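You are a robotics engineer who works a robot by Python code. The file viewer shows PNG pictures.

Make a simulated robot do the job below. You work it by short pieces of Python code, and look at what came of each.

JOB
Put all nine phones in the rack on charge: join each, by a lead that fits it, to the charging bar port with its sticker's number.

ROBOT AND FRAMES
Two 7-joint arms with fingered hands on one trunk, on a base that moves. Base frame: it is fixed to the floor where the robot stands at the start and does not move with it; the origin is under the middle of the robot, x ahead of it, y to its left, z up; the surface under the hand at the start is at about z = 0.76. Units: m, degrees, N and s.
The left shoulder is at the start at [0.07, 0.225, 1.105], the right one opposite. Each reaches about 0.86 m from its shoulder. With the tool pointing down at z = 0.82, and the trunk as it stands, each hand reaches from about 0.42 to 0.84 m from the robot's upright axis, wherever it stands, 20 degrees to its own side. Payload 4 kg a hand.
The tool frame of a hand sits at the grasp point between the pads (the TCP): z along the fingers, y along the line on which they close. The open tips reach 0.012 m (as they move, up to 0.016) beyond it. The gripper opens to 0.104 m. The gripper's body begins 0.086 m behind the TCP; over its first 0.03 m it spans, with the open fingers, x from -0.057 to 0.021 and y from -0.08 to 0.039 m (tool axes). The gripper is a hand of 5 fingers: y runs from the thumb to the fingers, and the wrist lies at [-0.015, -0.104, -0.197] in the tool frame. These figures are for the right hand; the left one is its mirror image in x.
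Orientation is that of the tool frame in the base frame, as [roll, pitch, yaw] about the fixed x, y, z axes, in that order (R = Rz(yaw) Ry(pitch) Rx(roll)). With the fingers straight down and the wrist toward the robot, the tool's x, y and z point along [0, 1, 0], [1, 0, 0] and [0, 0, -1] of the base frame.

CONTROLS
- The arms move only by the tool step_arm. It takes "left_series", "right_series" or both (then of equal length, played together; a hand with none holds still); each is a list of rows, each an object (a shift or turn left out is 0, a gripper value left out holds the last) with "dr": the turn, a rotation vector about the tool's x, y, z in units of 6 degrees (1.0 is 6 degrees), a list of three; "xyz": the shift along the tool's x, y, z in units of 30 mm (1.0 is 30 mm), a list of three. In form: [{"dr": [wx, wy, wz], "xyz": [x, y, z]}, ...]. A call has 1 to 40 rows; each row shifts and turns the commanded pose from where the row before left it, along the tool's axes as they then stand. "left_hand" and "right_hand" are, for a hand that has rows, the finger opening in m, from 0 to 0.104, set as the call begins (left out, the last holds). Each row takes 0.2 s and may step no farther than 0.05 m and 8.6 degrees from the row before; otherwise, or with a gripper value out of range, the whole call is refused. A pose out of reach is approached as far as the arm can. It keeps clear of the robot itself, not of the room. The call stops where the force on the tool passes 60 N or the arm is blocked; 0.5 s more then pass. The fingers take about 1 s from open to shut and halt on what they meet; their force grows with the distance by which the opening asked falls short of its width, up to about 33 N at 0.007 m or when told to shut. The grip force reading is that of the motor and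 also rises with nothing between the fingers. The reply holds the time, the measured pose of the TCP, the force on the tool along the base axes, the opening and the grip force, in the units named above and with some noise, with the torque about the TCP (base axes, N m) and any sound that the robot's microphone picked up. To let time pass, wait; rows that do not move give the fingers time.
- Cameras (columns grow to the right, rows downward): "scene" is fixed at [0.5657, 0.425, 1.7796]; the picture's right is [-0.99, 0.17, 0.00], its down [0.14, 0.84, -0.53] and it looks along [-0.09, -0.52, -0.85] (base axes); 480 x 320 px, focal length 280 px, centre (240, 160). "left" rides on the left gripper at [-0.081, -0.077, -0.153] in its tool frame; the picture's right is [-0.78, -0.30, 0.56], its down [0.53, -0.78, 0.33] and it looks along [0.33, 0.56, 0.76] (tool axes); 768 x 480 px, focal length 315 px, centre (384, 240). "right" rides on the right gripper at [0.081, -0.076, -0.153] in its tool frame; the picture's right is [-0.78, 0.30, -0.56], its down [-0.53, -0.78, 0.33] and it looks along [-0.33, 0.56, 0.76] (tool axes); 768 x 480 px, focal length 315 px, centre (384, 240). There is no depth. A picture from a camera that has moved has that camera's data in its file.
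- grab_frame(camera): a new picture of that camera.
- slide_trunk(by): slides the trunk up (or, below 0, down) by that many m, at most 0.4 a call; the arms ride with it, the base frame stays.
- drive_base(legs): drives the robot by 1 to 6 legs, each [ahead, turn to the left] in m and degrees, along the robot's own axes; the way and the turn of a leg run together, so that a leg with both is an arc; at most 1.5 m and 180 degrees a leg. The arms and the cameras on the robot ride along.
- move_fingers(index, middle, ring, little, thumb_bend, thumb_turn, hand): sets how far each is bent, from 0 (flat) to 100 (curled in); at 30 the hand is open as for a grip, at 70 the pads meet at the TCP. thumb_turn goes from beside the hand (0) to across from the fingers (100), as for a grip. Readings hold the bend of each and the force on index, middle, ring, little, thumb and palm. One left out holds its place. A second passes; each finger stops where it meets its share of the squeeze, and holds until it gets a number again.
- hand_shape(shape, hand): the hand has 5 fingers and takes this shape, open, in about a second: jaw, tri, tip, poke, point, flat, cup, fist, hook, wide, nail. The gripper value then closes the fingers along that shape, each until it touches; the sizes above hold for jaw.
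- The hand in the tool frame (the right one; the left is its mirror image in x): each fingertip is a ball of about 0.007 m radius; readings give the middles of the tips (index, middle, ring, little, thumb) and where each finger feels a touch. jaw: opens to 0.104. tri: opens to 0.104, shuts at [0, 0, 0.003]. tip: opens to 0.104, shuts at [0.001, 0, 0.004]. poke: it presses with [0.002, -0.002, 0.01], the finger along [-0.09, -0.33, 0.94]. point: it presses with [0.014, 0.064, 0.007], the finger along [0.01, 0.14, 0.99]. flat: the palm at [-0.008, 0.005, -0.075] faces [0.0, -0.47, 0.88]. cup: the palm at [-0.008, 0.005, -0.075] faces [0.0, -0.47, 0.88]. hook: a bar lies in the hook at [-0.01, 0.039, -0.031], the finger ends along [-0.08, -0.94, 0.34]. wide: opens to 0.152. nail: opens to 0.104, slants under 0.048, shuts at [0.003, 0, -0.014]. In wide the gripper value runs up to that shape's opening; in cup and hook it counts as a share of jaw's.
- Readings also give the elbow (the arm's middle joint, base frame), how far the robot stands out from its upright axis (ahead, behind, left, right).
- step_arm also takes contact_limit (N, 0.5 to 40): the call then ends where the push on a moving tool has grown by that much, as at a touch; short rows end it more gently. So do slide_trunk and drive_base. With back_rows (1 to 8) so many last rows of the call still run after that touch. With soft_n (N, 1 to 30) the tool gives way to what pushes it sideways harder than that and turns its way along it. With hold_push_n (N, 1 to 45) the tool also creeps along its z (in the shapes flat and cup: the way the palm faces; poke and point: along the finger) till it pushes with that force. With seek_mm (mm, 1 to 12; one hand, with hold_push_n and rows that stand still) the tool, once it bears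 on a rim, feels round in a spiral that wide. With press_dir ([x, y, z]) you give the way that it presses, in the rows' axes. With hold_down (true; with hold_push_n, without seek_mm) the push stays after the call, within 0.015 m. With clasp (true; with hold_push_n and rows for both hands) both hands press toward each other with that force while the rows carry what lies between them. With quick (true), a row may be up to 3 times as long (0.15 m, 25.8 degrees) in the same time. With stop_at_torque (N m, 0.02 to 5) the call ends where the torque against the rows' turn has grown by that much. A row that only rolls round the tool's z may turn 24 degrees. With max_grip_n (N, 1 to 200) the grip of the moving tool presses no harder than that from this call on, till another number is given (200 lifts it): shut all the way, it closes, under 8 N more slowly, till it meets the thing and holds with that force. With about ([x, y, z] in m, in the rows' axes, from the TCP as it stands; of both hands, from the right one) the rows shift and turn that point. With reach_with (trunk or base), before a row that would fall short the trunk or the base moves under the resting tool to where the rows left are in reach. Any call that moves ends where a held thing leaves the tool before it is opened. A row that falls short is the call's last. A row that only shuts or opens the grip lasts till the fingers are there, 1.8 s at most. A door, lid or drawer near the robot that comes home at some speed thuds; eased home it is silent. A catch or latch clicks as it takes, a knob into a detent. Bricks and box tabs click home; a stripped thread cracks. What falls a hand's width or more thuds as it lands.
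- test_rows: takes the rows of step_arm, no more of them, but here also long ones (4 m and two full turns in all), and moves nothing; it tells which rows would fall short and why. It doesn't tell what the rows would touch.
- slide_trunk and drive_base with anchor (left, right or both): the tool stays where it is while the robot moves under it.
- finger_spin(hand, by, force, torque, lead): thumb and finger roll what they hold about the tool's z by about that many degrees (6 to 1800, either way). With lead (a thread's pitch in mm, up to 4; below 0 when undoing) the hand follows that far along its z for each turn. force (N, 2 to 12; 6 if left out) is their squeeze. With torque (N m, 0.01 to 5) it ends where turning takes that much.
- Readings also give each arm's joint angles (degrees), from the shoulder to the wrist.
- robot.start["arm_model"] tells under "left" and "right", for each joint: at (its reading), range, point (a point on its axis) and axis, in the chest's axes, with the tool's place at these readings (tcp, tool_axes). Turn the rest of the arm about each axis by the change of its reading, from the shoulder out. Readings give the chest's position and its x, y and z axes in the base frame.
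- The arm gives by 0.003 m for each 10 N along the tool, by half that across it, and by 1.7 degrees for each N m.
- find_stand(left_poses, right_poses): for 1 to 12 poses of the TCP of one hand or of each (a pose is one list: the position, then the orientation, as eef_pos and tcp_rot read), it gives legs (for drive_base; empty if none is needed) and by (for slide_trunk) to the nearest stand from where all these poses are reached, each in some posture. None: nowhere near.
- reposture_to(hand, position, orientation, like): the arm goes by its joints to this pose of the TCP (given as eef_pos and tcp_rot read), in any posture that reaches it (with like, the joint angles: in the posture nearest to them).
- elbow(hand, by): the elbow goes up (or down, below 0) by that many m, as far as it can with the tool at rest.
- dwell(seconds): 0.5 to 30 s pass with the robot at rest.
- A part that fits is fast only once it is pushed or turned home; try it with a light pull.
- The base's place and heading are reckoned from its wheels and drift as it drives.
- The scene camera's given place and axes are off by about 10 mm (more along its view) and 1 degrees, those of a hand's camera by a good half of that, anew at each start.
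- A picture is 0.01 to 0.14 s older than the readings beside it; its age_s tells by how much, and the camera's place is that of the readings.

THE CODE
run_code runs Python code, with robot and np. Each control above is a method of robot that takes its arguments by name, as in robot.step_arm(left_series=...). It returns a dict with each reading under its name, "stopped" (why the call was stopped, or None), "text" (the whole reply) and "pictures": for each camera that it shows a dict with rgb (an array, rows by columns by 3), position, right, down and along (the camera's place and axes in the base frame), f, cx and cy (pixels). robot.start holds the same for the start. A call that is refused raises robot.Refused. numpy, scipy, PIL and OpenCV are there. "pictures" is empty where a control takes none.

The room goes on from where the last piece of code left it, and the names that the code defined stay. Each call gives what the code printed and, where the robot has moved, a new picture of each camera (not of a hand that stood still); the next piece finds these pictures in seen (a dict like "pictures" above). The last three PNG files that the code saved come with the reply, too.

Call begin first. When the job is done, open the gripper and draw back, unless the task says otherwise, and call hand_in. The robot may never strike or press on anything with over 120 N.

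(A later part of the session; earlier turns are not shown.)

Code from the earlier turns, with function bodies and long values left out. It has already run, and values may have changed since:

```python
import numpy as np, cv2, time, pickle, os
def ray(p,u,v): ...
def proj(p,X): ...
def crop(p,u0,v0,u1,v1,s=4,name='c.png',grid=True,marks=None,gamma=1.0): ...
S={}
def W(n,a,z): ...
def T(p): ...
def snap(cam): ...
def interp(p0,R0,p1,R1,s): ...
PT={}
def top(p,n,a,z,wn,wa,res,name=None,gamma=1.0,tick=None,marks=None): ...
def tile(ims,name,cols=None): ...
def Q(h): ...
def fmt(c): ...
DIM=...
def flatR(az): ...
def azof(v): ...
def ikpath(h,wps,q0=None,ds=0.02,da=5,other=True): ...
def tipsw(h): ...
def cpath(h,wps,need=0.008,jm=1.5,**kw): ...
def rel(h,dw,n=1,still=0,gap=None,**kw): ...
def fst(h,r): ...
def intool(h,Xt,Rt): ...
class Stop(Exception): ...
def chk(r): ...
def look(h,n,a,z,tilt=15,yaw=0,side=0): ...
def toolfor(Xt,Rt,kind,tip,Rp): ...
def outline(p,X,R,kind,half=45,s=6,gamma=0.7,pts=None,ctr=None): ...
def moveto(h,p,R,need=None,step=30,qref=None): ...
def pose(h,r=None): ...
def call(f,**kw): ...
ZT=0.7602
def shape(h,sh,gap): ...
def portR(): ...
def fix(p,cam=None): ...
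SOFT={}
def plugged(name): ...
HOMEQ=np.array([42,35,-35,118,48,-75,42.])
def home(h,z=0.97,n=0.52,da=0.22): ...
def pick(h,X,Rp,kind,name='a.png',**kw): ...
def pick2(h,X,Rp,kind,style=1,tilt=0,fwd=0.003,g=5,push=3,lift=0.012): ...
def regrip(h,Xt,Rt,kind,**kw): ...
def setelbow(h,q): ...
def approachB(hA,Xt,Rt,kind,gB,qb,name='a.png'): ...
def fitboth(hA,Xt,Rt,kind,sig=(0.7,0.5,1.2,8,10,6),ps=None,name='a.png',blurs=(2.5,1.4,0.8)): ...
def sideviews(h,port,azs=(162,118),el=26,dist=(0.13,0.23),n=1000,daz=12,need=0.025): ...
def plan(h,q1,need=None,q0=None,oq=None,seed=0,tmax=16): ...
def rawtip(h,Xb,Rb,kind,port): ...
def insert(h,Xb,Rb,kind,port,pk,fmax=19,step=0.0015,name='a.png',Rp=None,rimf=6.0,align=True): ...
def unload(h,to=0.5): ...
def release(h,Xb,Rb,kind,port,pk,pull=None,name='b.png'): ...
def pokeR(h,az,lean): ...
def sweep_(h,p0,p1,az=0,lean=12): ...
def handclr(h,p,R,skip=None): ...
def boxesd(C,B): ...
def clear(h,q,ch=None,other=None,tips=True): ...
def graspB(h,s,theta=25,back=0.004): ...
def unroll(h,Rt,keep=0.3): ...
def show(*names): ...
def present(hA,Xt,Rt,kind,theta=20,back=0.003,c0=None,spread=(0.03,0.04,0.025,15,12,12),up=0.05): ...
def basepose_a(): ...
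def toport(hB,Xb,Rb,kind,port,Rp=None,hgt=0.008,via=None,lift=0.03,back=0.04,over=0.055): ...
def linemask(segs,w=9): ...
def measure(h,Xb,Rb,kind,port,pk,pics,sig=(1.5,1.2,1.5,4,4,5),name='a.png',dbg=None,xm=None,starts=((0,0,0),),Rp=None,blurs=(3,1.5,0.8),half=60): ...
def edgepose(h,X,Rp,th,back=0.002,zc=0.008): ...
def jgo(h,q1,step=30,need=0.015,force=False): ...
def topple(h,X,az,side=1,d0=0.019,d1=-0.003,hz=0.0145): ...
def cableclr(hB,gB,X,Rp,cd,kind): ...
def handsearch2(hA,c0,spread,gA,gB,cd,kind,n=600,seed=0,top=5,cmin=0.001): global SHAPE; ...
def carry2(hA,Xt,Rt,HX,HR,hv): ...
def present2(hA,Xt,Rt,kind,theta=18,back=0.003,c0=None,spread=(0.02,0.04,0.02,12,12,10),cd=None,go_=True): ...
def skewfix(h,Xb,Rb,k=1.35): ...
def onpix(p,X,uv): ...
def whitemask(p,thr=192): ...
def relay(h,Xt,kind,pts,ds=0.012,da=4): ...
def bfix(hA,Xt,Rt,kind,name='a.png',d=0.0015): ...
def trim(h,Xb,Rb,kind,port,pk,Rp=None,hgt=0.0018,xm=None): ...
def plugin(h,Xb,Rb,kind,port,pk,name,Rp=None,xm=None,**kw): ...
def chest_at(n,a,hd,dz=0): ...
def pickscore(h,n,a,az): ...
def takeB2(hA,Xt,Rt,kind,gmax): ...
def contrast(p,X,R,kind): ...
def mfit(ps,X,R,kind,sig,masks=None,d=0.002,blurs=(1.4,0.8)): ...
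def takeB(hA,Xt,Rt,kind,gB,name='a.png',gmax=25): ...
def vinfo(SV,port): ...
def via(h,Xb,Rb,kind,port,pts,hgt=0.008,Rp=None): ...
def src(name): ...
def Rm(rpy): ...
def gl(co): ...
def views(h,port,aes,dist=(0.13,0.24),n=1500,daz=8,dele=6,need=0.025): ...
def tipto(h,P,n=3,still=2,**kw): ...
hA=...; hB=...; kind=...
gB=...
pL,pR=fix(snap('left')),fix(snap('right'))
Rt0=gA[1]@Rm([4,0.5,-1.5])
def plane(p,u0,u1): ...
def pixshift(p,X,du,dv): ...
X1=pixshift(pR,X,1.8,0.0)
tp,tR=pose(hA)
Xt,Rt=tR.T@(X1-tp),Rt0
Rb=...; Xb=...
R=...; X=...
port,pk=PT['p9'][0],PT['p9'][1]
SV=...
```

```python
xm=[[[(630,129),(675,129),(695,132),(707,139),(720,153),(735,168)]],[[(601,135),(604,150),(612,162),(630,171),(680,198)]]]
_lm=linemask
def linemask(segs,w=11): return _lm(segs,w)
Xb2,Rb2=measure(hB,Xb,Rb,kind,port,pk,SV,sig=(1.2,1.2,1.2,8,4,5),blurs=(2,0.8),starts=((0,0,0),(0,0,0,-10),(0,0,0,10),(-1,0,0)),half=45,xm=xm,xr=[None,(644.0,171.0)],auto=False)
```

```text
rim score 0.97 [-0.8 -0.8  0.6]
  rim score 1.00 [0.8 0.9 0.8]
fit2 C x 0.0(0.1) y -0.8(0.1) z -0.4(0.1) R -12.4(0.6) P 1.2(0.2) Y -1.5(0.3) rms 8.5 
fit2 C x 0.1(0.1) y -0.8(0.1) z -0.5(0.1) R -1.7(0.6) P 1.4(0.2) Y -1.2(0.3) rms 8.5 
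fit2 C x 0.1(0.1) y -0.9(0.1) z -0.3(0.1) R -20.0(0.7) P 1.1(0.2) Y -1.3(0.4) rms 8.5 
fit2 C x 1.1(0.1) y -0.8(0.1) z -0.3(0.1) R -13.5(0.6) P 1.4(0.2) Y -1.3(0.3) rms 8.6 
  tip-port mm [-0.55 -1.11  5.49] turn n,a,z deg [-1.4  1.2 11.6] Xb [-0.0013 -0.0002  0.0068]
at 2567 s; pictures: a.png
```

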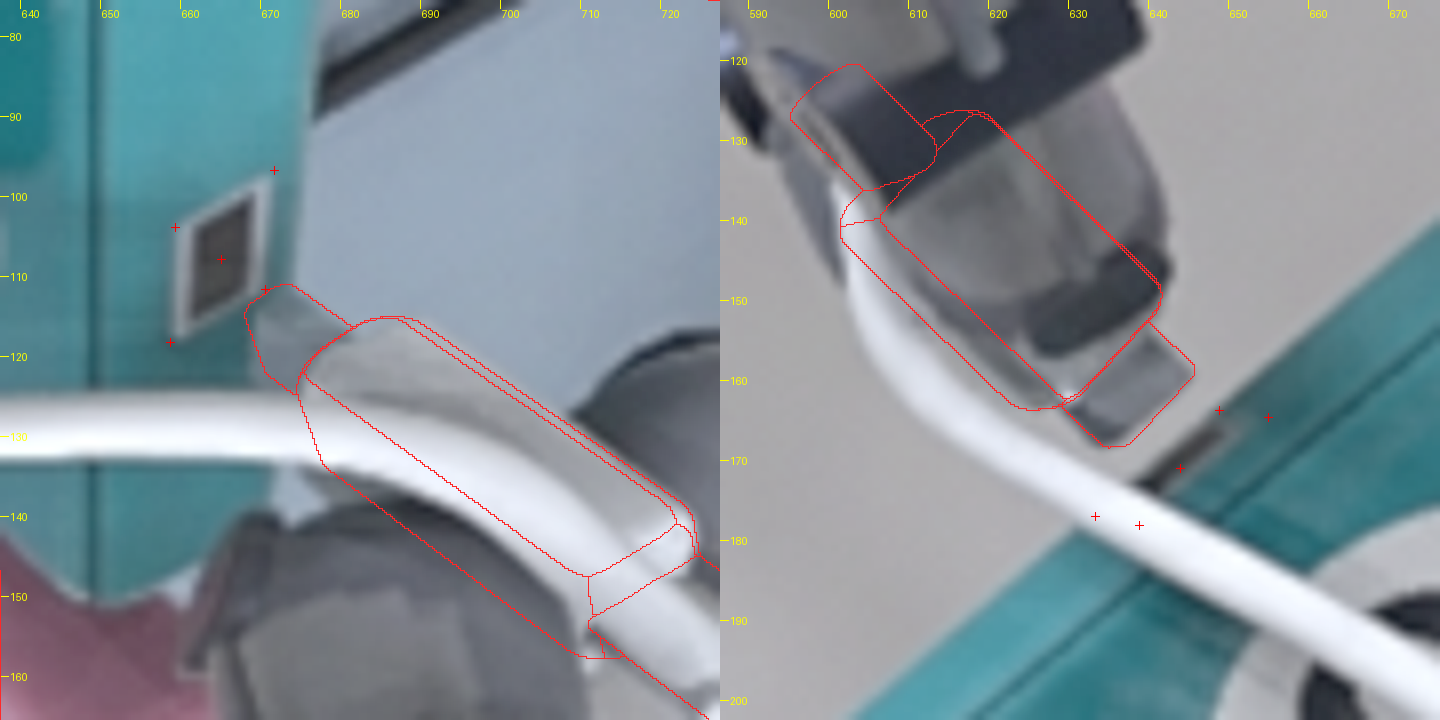

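```python
Xb,Rb=Xb2,Rb2
try:
    pi,Ri=toolfor(Xb,Rb,kind,port+[0,0,0.005],portR())
    qs,m=ikpath(hB,[(pi,Ri)]);print(fmt(m),handclr(hB,pi,Ri,skip='p9'))
    chk(cpath(hB,[(pi,Ri)],da=3,still=2,nmin=4));fst(hB,S)
    SV=views(hB,port,[(108,28),(190,26)],daz=7)
    Xb2,Rb2=measure(hB,Xb,Rb,kind,port,pk,SV,sig=(0.7,0.7,0.7,5,3,3),blurs=(1.5,0.8),half=45)
except Stop as e: print('STOP',e)
```

```text
{'table': 0.169, 'bar': 0.171, 'rack': 0.14, 'phones': 0.053, 'wall': 0.153, 'body': 0.268, 'other': 0.044, 'jm': 26.775} [(9, (np.float64(0.021), 4)), (8, (np.float64(0.045), 0))]
  tips [[0.0018, 0.006, 0.0028], [-0.004, -0.0079, 0.0013]] touch [[0.0007, 0.0035, 0.0029], [-0.002, -0.0033, 0.0019]] ff [13.1, 0.1, 0.0, 0.0, 13.2, 0.1] grip 16.2 gap 0.0056 h [185.4 185. ] F [0.2 0.2 0.4] 
STOP no view 190
at 2578 s; pictures: scene, right, left
```

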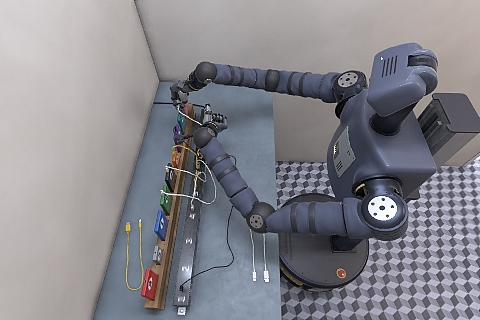

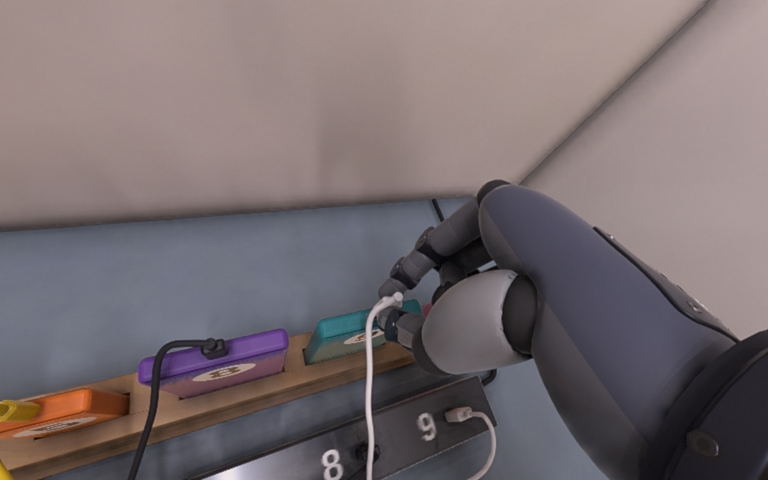

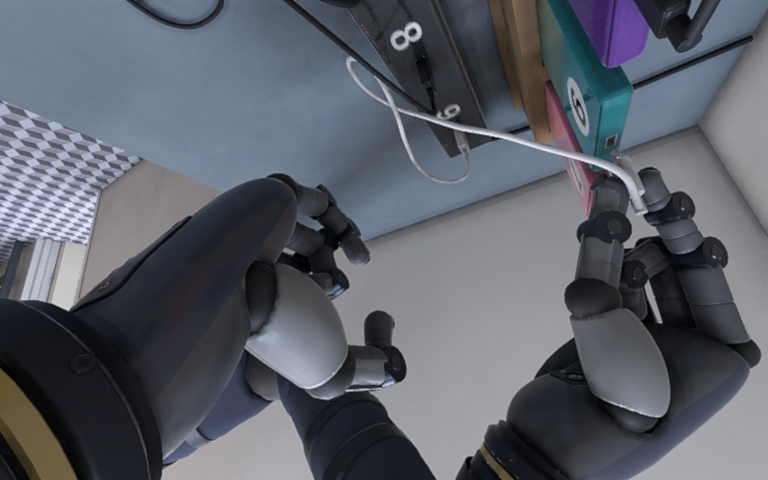

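```python
p1=snap('left')
try:
    SV=[p1]+views(hB,port,[(174,26)],daz=6,dist=(0.14,0.27),n=2500)
    vinfo(SV,port)
    Xb2,Rb2=measure(hB,Xb,Rb,kind,port,pk,SV,sig=(0.7,0.7,0.7,5,3,3),blurs=(1.5,0.8),half=45)
except Stop as e: print('STOP',e)
```

```text
view 170 0.271 24.0 [  97.  -11. -113.   87.   17. -100.  127.]
  view 104 0.211 26.0 [ 64.  -4. -55.  65.  91. -62. 150.]
  view 170 0.271 24.0 [  97.  -11. -113.   87.   17. -100.  127.]
  rim score 0.77 [-0.7 -0.1 -0.2]
  rim score 0.29 [-0.   0.8 -0.3]
fit2 C x 0.6(0.1) y -1.9(0.1) z -0.3(0.0) R 0.5(0.5) P -0.5(0.2) Y 3.3(0.3) rms 11.6 
  tip-port mm [ 0.28 -0.95  4.4 ] turn n,a,z deg [ 3.2 -0.6 -0.4] Xb [-0.0031  0.0007  0.0069]
at 2586 s; pictures: scene, left, a.png
```

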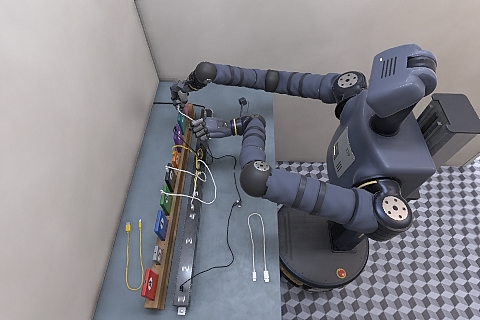

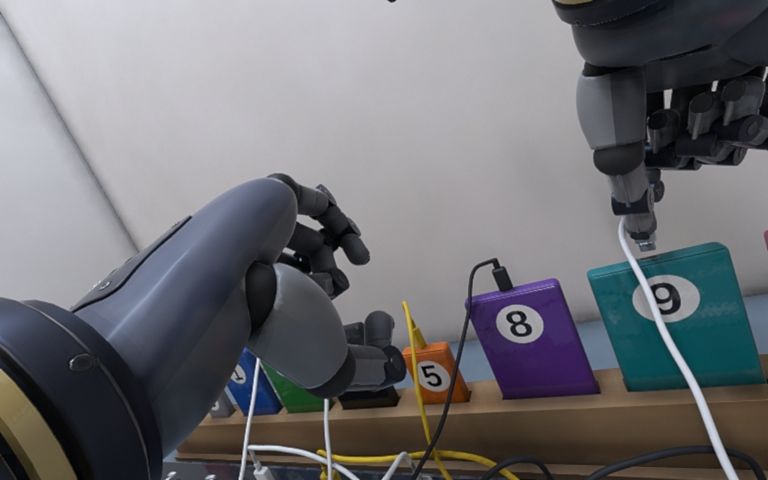

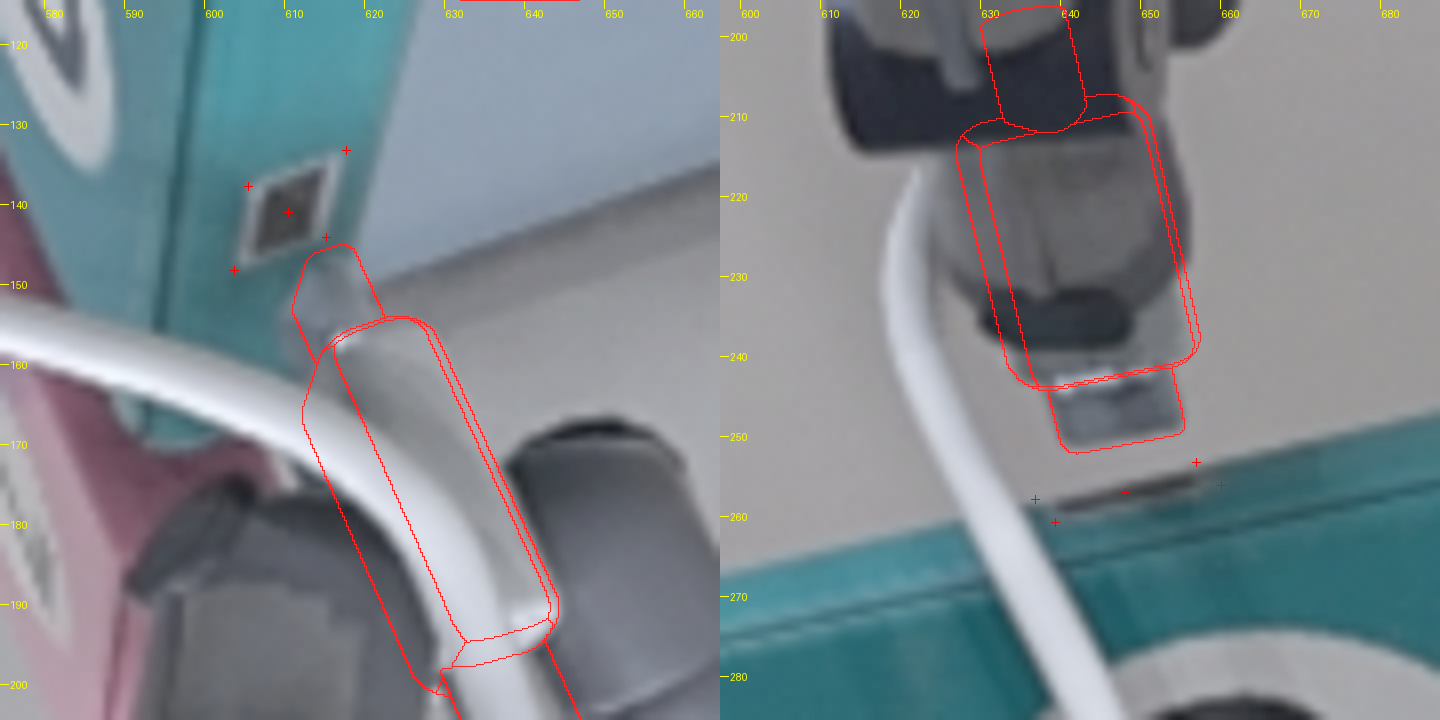

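```python
L=DIM[kind][0]/2+DIM[kind][3];tipb=Xb2+Rb2[:,0]*L
Rb=interp(Xb,Rb,Xb2,Rb2,0.5)[1];Xb=tipb-Rb[:,0]*L
try: ok=plugin(hB,Xb,Rb,kind,port,pk,'p9',xm=[[(622,216),(620,230),(625,250),(645,285)]])
except Stop as e: print('STOP',e)
```

```text
trim 0.15 mm along [0.18 0.98 0.  ] rms 11.6
    [-0.7  0.3  0.9] [ 0.2 -0.2 -0.1] depth 0.5
    [-1.3  1.2  0.8] [ 0.2 -0.2  0.3] depth -0.4
    [-0.9  0.  -1.4] [0.  0.3 1.3] depth -0.9
    [-1.2  0.5 -1.6] [-0.  -0.4  2.7] depth -1.1
    [-1.3  0.3 -1.8] [ 0.1 -0.3  3.7] depth -1.6
    [-1.4  0.2 -2. ] [ 0.3 -0.1  4.9] depth -2.0
    [-0.4  0.5 -2.2] [-0.   0.2  6.3] depth -2.3
    [-0.7  0.5 -2.4] [ 0.2 -0.2  7.6] depth -2.5
    [-0.6  0.8 -2.7] [ 0.6 -0.6  8.9] depth -2.8
    [ 0.1  0.8 -3.6] [ 0.1 -0.3 10.1] depth -3.2
    [ 0.1  0.8 -3.9] [ 0.2  0.1 11.5] depth -3.5
    [ 0.4  0.7 -4.1] [-0.2 -0.2 12.6] depth -3.9
    [-1.2  2.  -2.9] [ 0.2 -0.4 14.1] depth -4.0
  > heard: snap
    [-0.3  0.  -8.5] [ 0.2  0.  10.4] depth -7.8
    [-0.5  0.  -8.7] [ 0.2 -0.6 10.5]
  tips [[0.0018, 0.006, 0.0028], [-0.0048, -0.0078, 0.0011]] touch [[0.0, 0.0035, 0.0022], [-0.0018, -0.0032, 0.0023]] ff [16.6, 0.1, 0.1, 0.0, 15.4, 0.0] grip 16.3 gap 0.0059 h [171.7 171.1] F [ 0.2 -0.6 10.5] 
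  force before opening 0.43
SEATED
at 2612 s; pictures: scene, right, a.png
```

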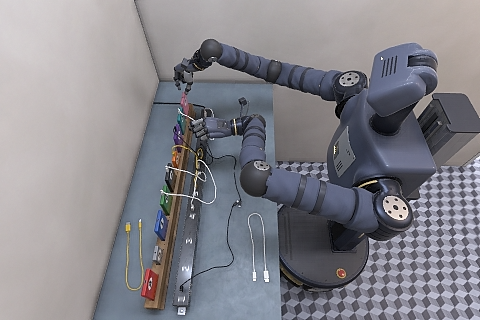

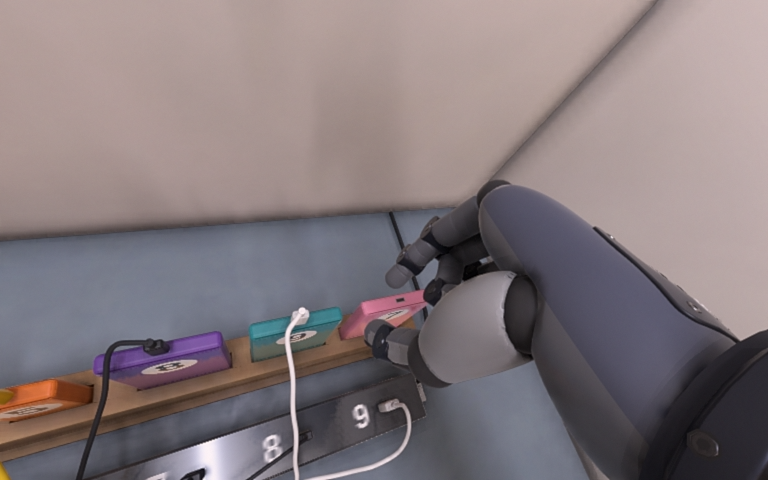

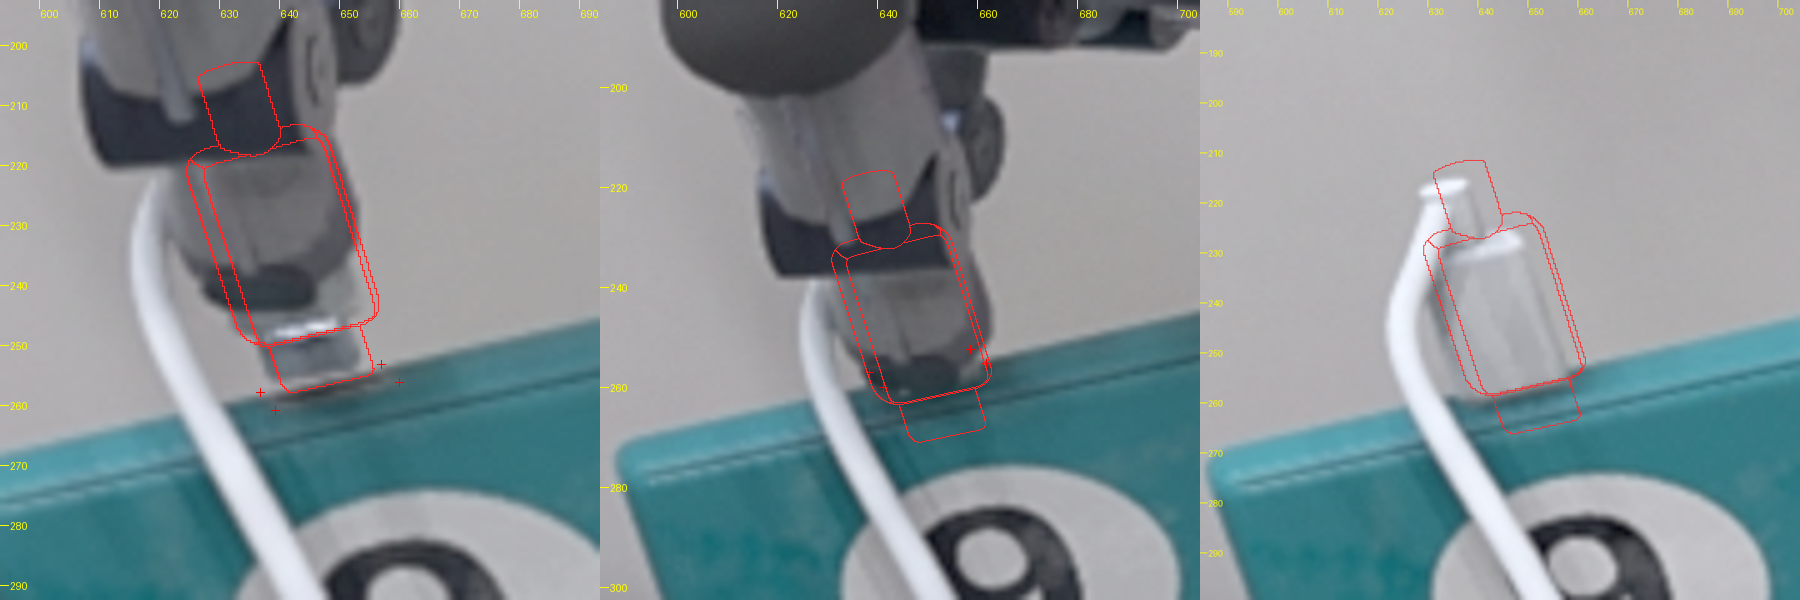

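```python
SOFT['w9']=((0.55,-0.36,0.76),(0.72,-0.2,0.92));SOFT['k8']=((0.6,-0.2,0.8),(0.74,0.0,0.93))
try:
    home('left',1.03,da=0.26)
    chk(rel('right',W(-0.07,0.02,0.02),3,1))
    p=look('right',0.47,0.0,1.0,tilt=5)
    top(p,0.50,0.04,ZT+0.003,0.30,0.5,0.0004,'a.png',0.8)
except Stop as e: print('STOP',e)
```

```text
at 2632 s; pictures: scene, right, left, a.png
```

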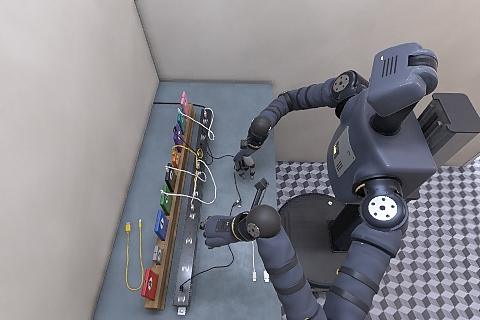

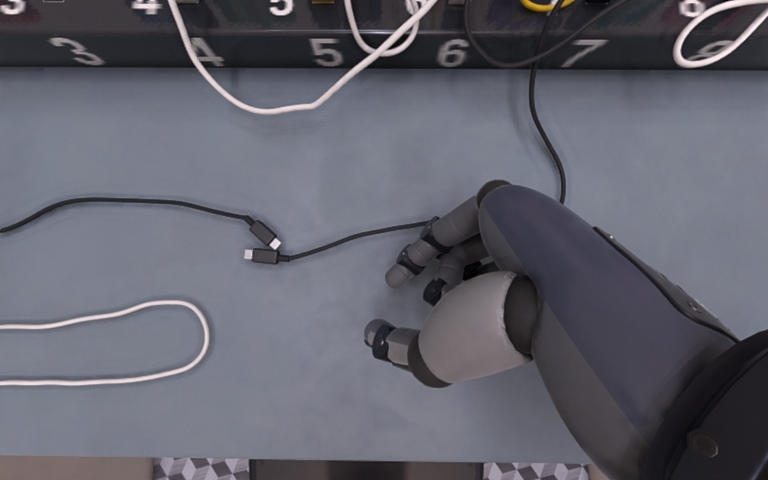

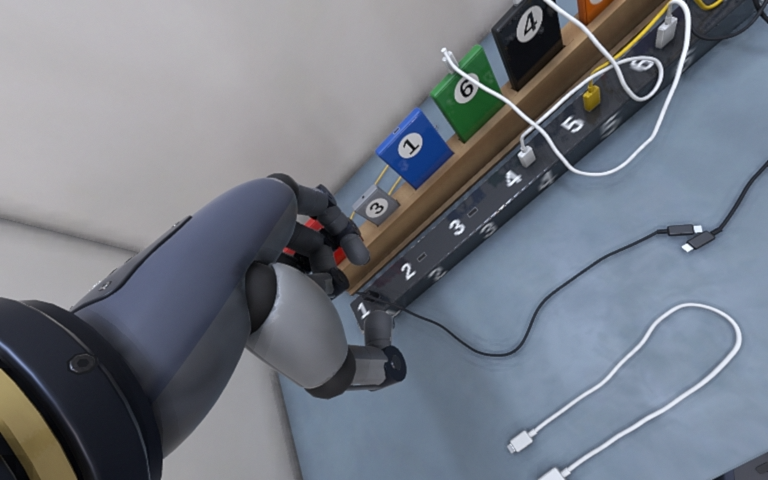

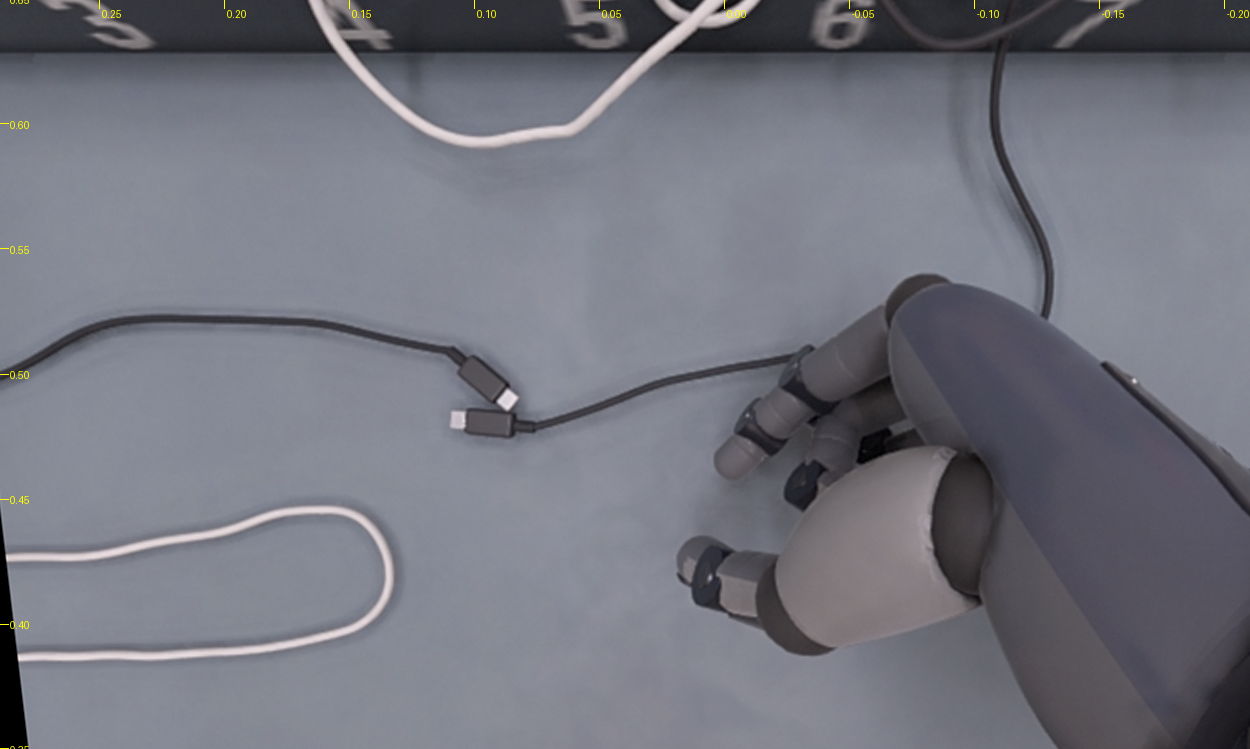

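```python
h='right'
def drag(h,p0,pts,az=0,lean=15,qref=None,hz=0.0078):
    if S[h+'_shape']!='poke': chk(call(robot.hand_shape,shape='poke',hand=h));call(robot.dwell,seconds=0.6)
    Rk=pokeR(h,az,lean);tip=np.array(S[h+'_fingertips'][0]);G=W(p0[0],p0[1],ZT+hz)-Rk@tip
    moveto(h,G+[0,0,0.07],Rk,qref=HOMEQ if qref is None else qref);chk(cpath(h,[(G+[0,0,0.025],Rk)],still=2,need=0.004))
    r=tipto(h,W(p0[0],p0[1],ZT+hz),12,1,contact_limit=2.5);fst(h,r);ims=[crop(snap(h),240,160,520,420,2,None,gamma=0.7)]
    for q in pts:
        r=tipto(h,W(q[0],q[1],ZT+hz),10,1,contact_limit=4);fst(h,r)
    ims.append(crop(snap(h),240,160,520,420,2,None,gamma=0.7));tile(ims,'b.png');chk(rel(h,[0,0,0.015],2,0));chk(rel(h,[0,0,0.05],3,1))
try:
    drag('right',(0.502,0.055),[(0.435,0.03)],az=20,lean=12)
    shape('right','tip',0.024)
    p=look('right',0.47,0.0,1.0,tilt=5)
    top(p,0.50,0.04,ZT+0.003,0.30,0.5,0.0004,'a.png',0.8)
except Stop as e: print('STOP',e)
```

```text
tips [[0.0016, 0.0011, 0.0037], [0.0063, -0.003, -0.0411]] touch [[0.0029, -0.0009, 0.0085]] ff [1.2, 0.0, 0.1, 0.0, 0.0, 0.1] grip 0.1 gap 0.0 h [11.6 48. ] F [ 0.1 -0.7  1.6] stopped in row 13 (right hand): the force on the tool changed by as much as was asked; the commanded pose now lies on the row's line, as far along as the tool got
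  tips [[0.0032, 0.0006, 0.0034], [0.0063, -0.003, -0.0411]] touch [] ff [0.1, 0.1, 0.1, 0.1, 0.0, 0.1] grip 0.0 gap 0.0 h [ 7.7 43.9] F [-0.6 -0.  -0.9]
at 2663 s; pictures: scene, right, b.png, a.png
```

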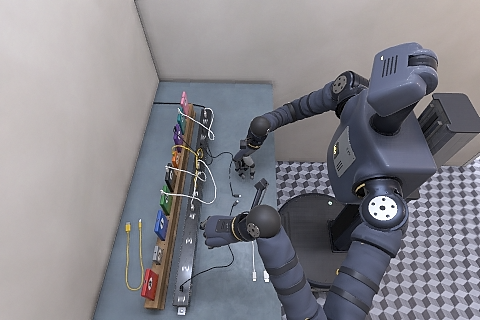

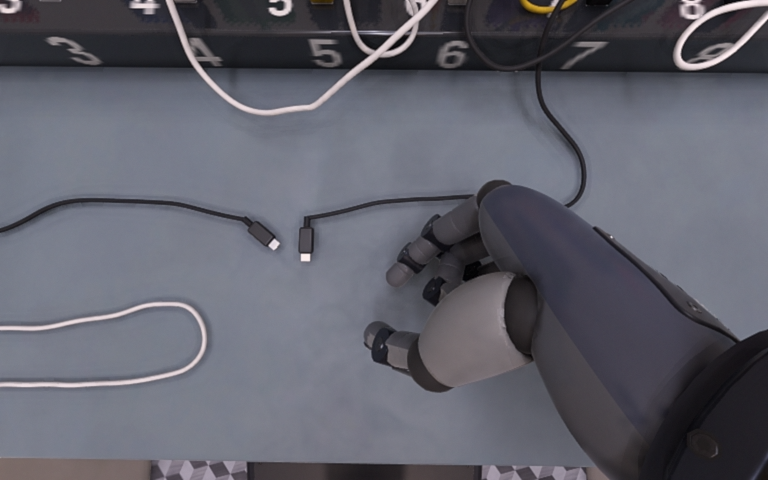

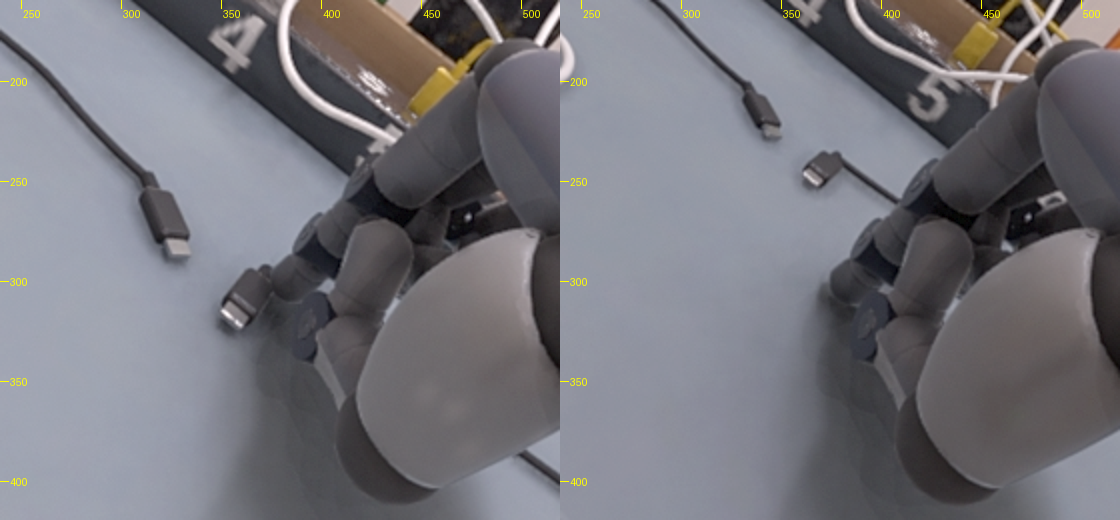

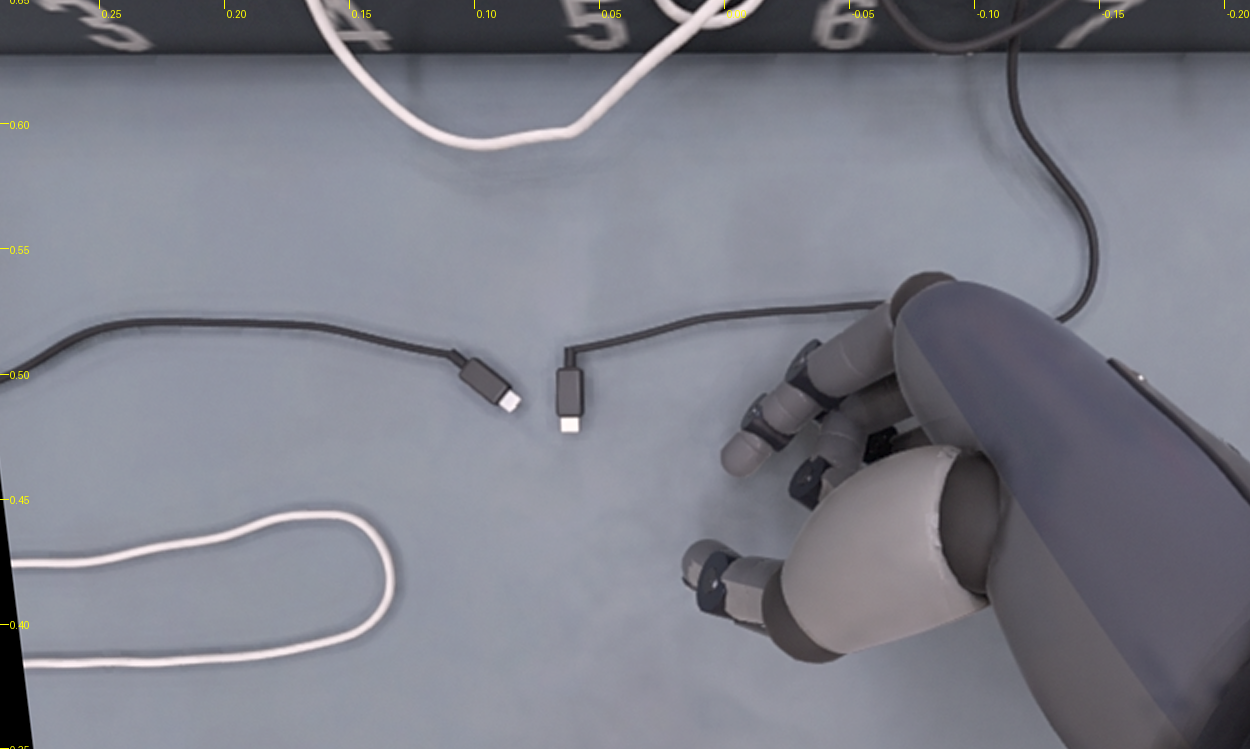

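```python
for nm in ['call','track','keep','moveto','jgo','jrun']:
    s=src(nm);print(s[1] if s else nm)
print(Q('right').round())
```

```text
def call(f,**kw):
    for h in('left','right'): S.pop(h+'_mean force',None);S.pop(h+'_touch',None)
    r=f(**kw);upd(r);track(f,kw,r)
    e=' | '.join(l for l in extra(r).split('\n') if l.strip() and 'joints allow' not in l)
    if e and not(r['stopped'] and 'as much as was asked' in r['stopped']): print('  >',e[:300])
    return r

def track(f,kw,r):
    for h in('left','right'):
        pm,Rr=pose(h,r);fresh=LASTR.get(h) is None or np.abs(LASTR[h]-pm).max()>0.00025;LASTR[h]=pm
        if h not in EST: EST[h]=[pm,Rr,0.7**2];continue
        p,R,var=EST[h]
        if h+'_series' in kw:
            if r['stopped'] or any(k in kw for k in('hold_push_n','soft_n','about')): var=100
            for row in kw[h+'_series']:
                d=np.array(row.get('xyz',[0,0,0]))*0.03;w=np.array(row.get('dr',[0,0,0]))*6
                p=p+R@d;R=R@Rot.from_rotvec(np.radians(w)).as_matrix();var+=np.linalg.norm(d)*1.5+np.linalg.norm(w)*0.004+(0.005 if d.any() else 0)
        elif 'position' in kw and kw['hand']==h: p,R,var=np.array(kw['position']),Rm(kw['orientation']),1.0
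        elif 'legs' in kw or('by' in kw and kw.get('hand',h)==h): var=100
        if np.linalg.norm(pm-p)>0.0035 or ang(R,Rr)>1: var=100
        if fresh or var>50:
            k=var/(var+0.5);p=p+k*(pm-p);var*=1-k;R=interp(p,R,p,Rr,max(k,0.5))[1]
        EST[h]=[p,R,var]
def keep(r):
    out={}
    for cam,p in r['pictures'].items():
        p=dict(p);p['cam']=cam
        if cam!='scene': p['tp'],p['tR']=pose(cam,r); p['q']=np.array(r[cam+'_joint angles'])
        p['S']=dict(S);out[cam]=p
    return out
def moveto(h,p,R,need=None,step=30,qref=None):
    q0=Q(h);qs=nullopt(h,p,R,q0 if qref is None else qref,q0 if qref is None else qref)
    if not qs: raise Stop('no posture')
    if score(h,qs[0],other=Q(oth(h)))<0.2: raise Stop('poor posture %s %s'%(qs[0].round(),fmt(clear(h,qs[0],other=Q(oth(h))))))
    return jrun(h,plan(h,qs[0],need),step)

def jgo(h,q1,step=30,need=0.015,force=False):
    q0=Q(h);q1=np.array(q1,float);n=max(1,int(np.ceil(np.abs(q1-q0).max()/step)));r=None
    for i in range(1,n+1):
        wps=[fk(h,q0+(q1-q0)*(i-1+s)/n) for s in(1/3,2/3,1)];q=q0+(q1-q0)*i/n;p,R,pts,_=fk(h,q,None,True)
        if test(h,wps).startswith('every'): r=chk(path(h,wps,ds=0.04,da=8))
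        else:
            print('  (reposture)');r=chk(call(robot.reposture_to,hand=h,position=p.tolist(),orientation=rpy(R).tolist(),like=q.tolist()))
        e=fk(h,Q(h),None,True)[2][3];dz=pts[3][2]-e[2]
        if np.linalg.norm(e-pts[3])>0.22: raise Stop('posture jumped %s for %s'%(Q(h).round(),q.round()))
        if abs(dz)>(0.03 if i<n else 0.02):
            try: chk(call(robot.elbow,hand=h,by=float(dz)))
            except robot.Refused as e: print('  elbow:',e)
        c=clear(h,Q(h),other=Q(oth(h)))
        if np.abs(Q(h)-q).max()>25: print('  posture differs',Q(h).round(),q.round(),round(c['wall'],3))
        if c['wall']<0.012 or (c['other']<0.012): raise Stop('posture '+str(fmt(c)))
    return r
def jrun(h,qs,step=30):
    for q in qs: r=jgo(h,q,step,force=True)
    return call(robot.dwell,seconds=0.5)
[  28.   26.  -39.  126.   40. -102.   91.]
at 2663 s; pictures: none, as the robot has not moved
```

```python
h='right'
try:
    chk(call(robot.hand_shape,shape='poke',hand=h));call(robot.dwell,seconds=0.6)
    Rk=pokeR(h,20,12);tip=np.array(S[h+'_fingertips'][0]);P0=W(0.535,0.025,ZT+0.0078);G=P0-Rk@tip
    chk(cpath(h,[(G+W(-0.02,0,0.07),Rk),(G+[0,0,0.025],Rk)],still=2,need=0.004));print(T(tipsw(h)[0]))
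    p=snap(h);top(p,0.51,0.04,ZT+0.002,0.12,0.2,0.0002,'a.png',0.8,marks=[(0.535,0.025)])
except Stop as e: print('STOP',e)
```

```text
[0.5354 0.0243 0.7921]
at 2669 s; pictures: scene, right, a.png
```

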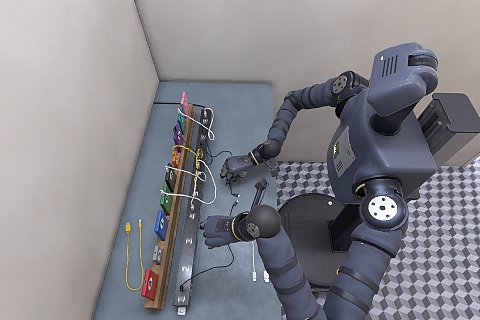

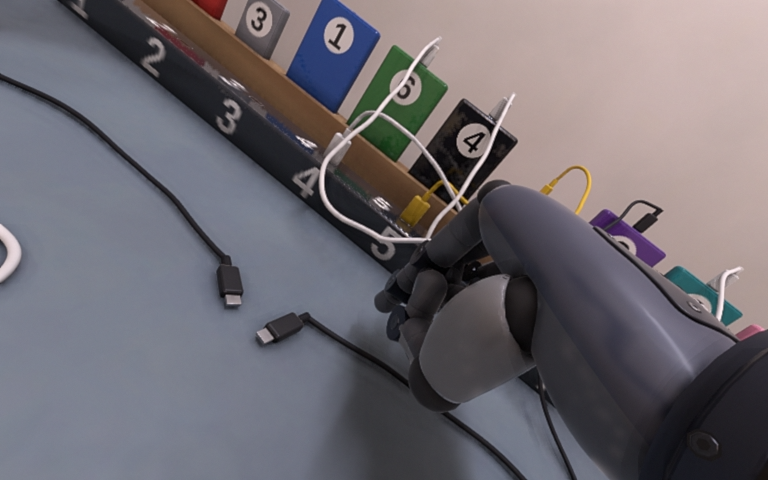

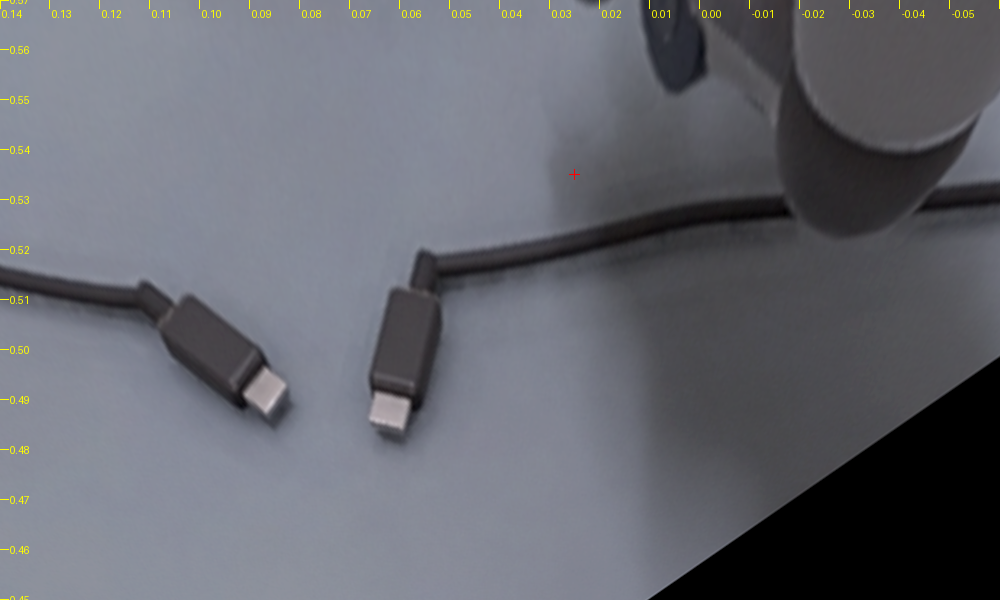

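```python
try:
    chk(tipto(h,W(0.54,0.025,ZT+0.022),3,1))
    r=tipto(h,W(0.54,0.025,ZT+0.0078),10,1,contact_limit=2.5);fst(h,r);ims=[crop(snap(h),240,160,520,420,2,None,gamma=0.7)]
    r=tipto(h,W(0.45,0.015,ZT+0.0078),14,1,contact_limit=4);fst(h,r)
    ims.append(crop(snap(h),240,160,520,420,2,None,gamma=0.7));chk(rel(h,W(0.004,0,0.015),2,0));chk(rel(h,W(0,-0.03,0.04),3,1));tile(ims,'b.png')
    call(robot.dwell,seconds=2)
    p=snap(h);top(p,0.49,0.03,ZT+0.002,0.18,0.26,0.00025,'a.png',0.8)
except Stop as e: print('STOP',e)
```

```text
tips [[0.0018, 0.0003, 0.0031], [0.006, -0.0034, -0.0409]] touch [] ff [0.0, 0.0, 0.1, 0.1, 0.0, 0.0] grip 0.1 gap 0.0 h [ 8.1 43.9] F [-0.1 -0.5  0. ] 
  tips [[0.0018, 0.0003, 0.0031], [0.006, -0.0034, -0.0409]] touch [] ff [0.0, 0.1, 0.1, 0.0, 0.1, 0.0] grip 0.0 gap 0.0 h [ 8.2 44. ] F [-0.5  0.3  0.2]
at 2681 s; pictures: scene, right, b.png, a.png
```

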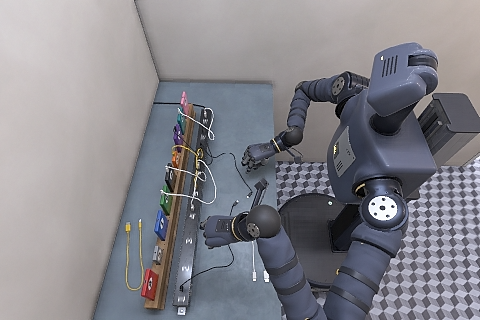

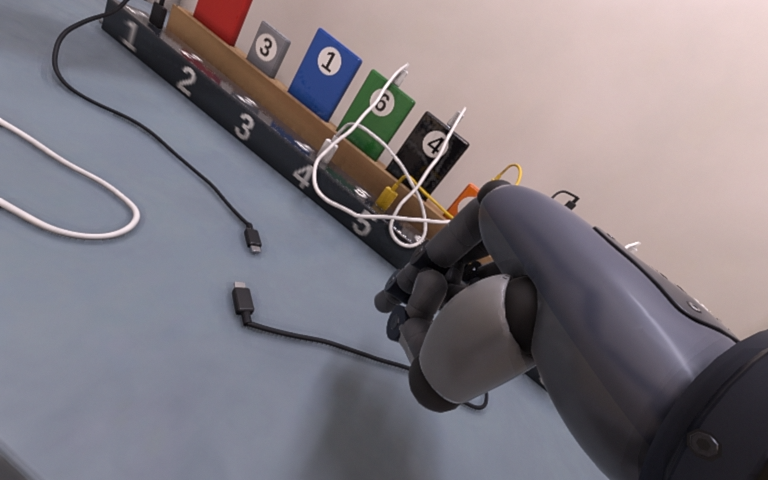

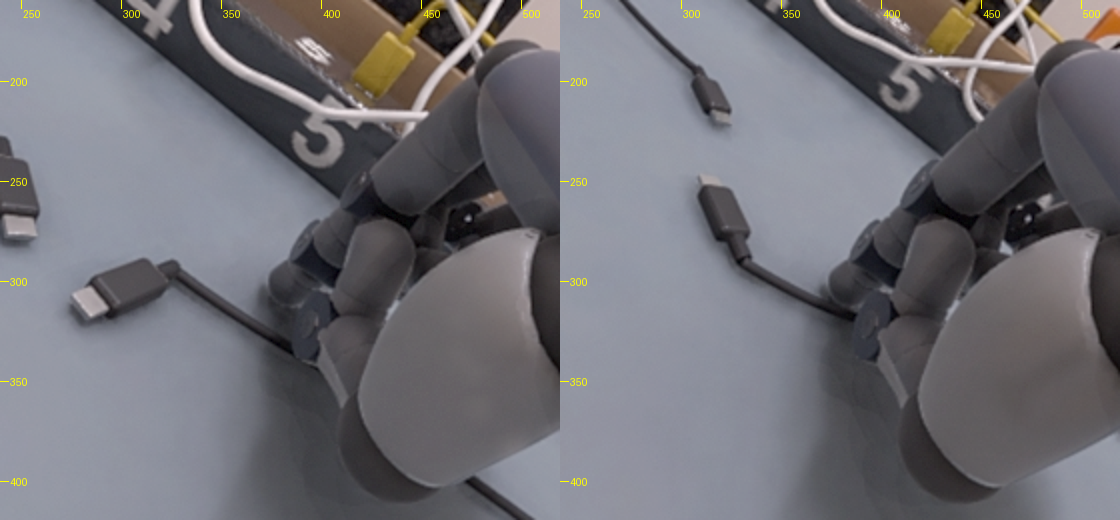

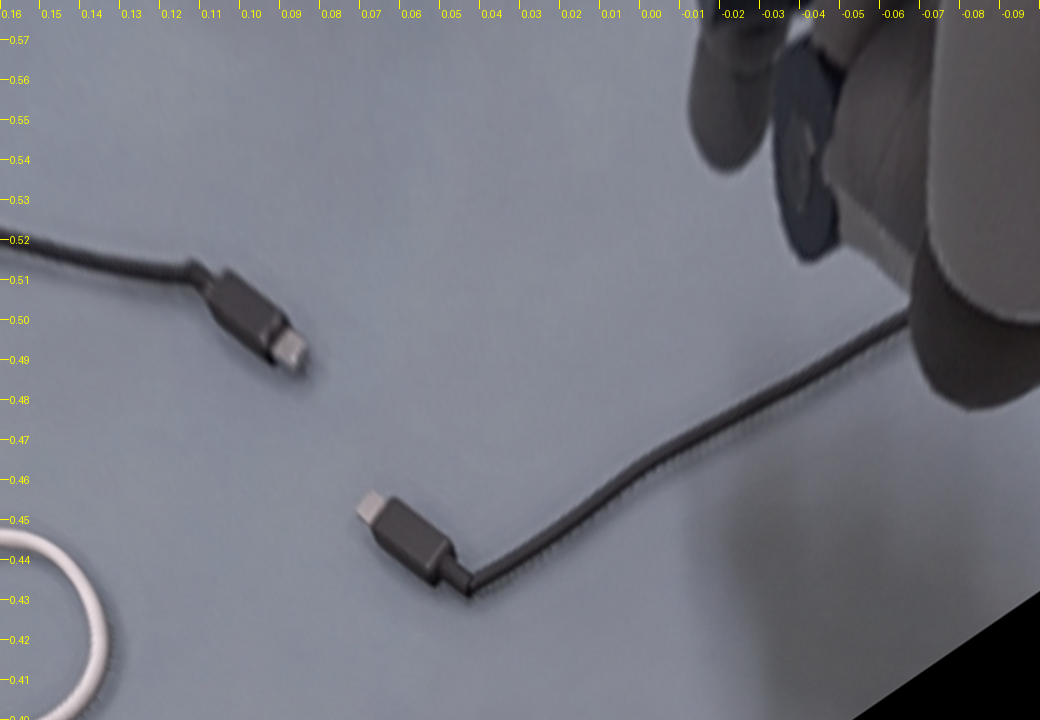

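```python
hA,hB,kind='left','right','M'
X,R=mfit([fix(p)],W(0.443,0.057,ZT+0.003),flatR(52),'M',(3,3,0,0,0,8));print(T(X),azof(R[:,0]))
try:
    chk(rel('right',[0,0,0.06],3,1));shape('right','tip',0.024)
    home('right',1.03,da=0.27)
    sc,q=pickscore('left',T(X)[0],T(X)[1],azof(R[:,0]));print(sc,q.round())
    Xt,Rt=pick('left',X,R,'M',qref=q,fwd=0.002)
except Stop as e: print('STOP',e)
```

```text
mfit [4.9, 5.2, 4.8, 4.9, 4.9] [-0.5 -0.8] contrast -0.54
[0.4433 0.0561 0.7632] 51.45594628222093
  > right hand out of reach, approached as far as the arm can: row 2 (row 2: joint 4 at its end (1 is at the shoulder); short by 0.017 m and 0.0 degrees)
0.9056927090572228 [  83.   31. -115.  124.   29.  -56.   78.]
  mfit [4.4, 4.4, 4.4, 4.4, 4.4] [-1.2  0.3] contrast -0.64
  tips [[-0.003, 0.0168, -0.0139], [-0.0019, -0.0178, -0.0157]] touch [[-0.0048, 0.0146, -0.007]] ff [1.6, 0.1, 0.0, 0.0, 0.1, 0.0] grip 0.1 gap 0.0198 h [6.5 8.3] F [0.5 0.9 2.2] stopped in row 9 (left hand): the force on the tool changed by as much as was asked; the commanded pose now lies on the row's line, as far along as the tool got
  tips [[-0.003, 0.0168, -0.0139], [-0.0019, -0.0178, -0.0157]] touch [[-0.0059, 0.013, -0.0063]] ff [4.9, 0.1, 0.1, 0.0, 0.0, 0.0] grip 0.1 gap 0.0194 h [6.7 8.5] F [-0.3  0.7  2.9] 
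  tips [[-0.0044, 0.0088, -0.0145], [-0.003, -0.0128, -0.0142]] touch [[-0.0032, 0.0073, -0.0085], [-0.0014, -0.0075, -0.0132]] ff [6.8, 0.0, 0.0, 0.0, 4.6, 0.1] grip 4.9 gap 0.0073 h [7.  6.7] F [ 0.2 -0.3  2.6] 
  tips [[-0.003, 0.0101, -0.0134], [-0.002, -0.013, -0.0149]] touch [[-0.0017, 0.0044, -0.0109], [-0.0016, -0.0068, -0.0129]] ff [3.6, 0.0, 0.1, 0.0, 3.5, 0.0] grip 5.6 gap 0.0069 h [17.  18.5] F [-0.  -0.1  0.2] 
fit2 M x 0.5(0.3) y 0.1(0.2) z -0.1(0.4) R -0.0(2.2) P -1.8(1.4) Y 2.2(1.2) rms 5.8 
  in hand [-0.004  -0.0018 -0.0104]
at 2711 s; pictures: scene, right, left, a.png
```

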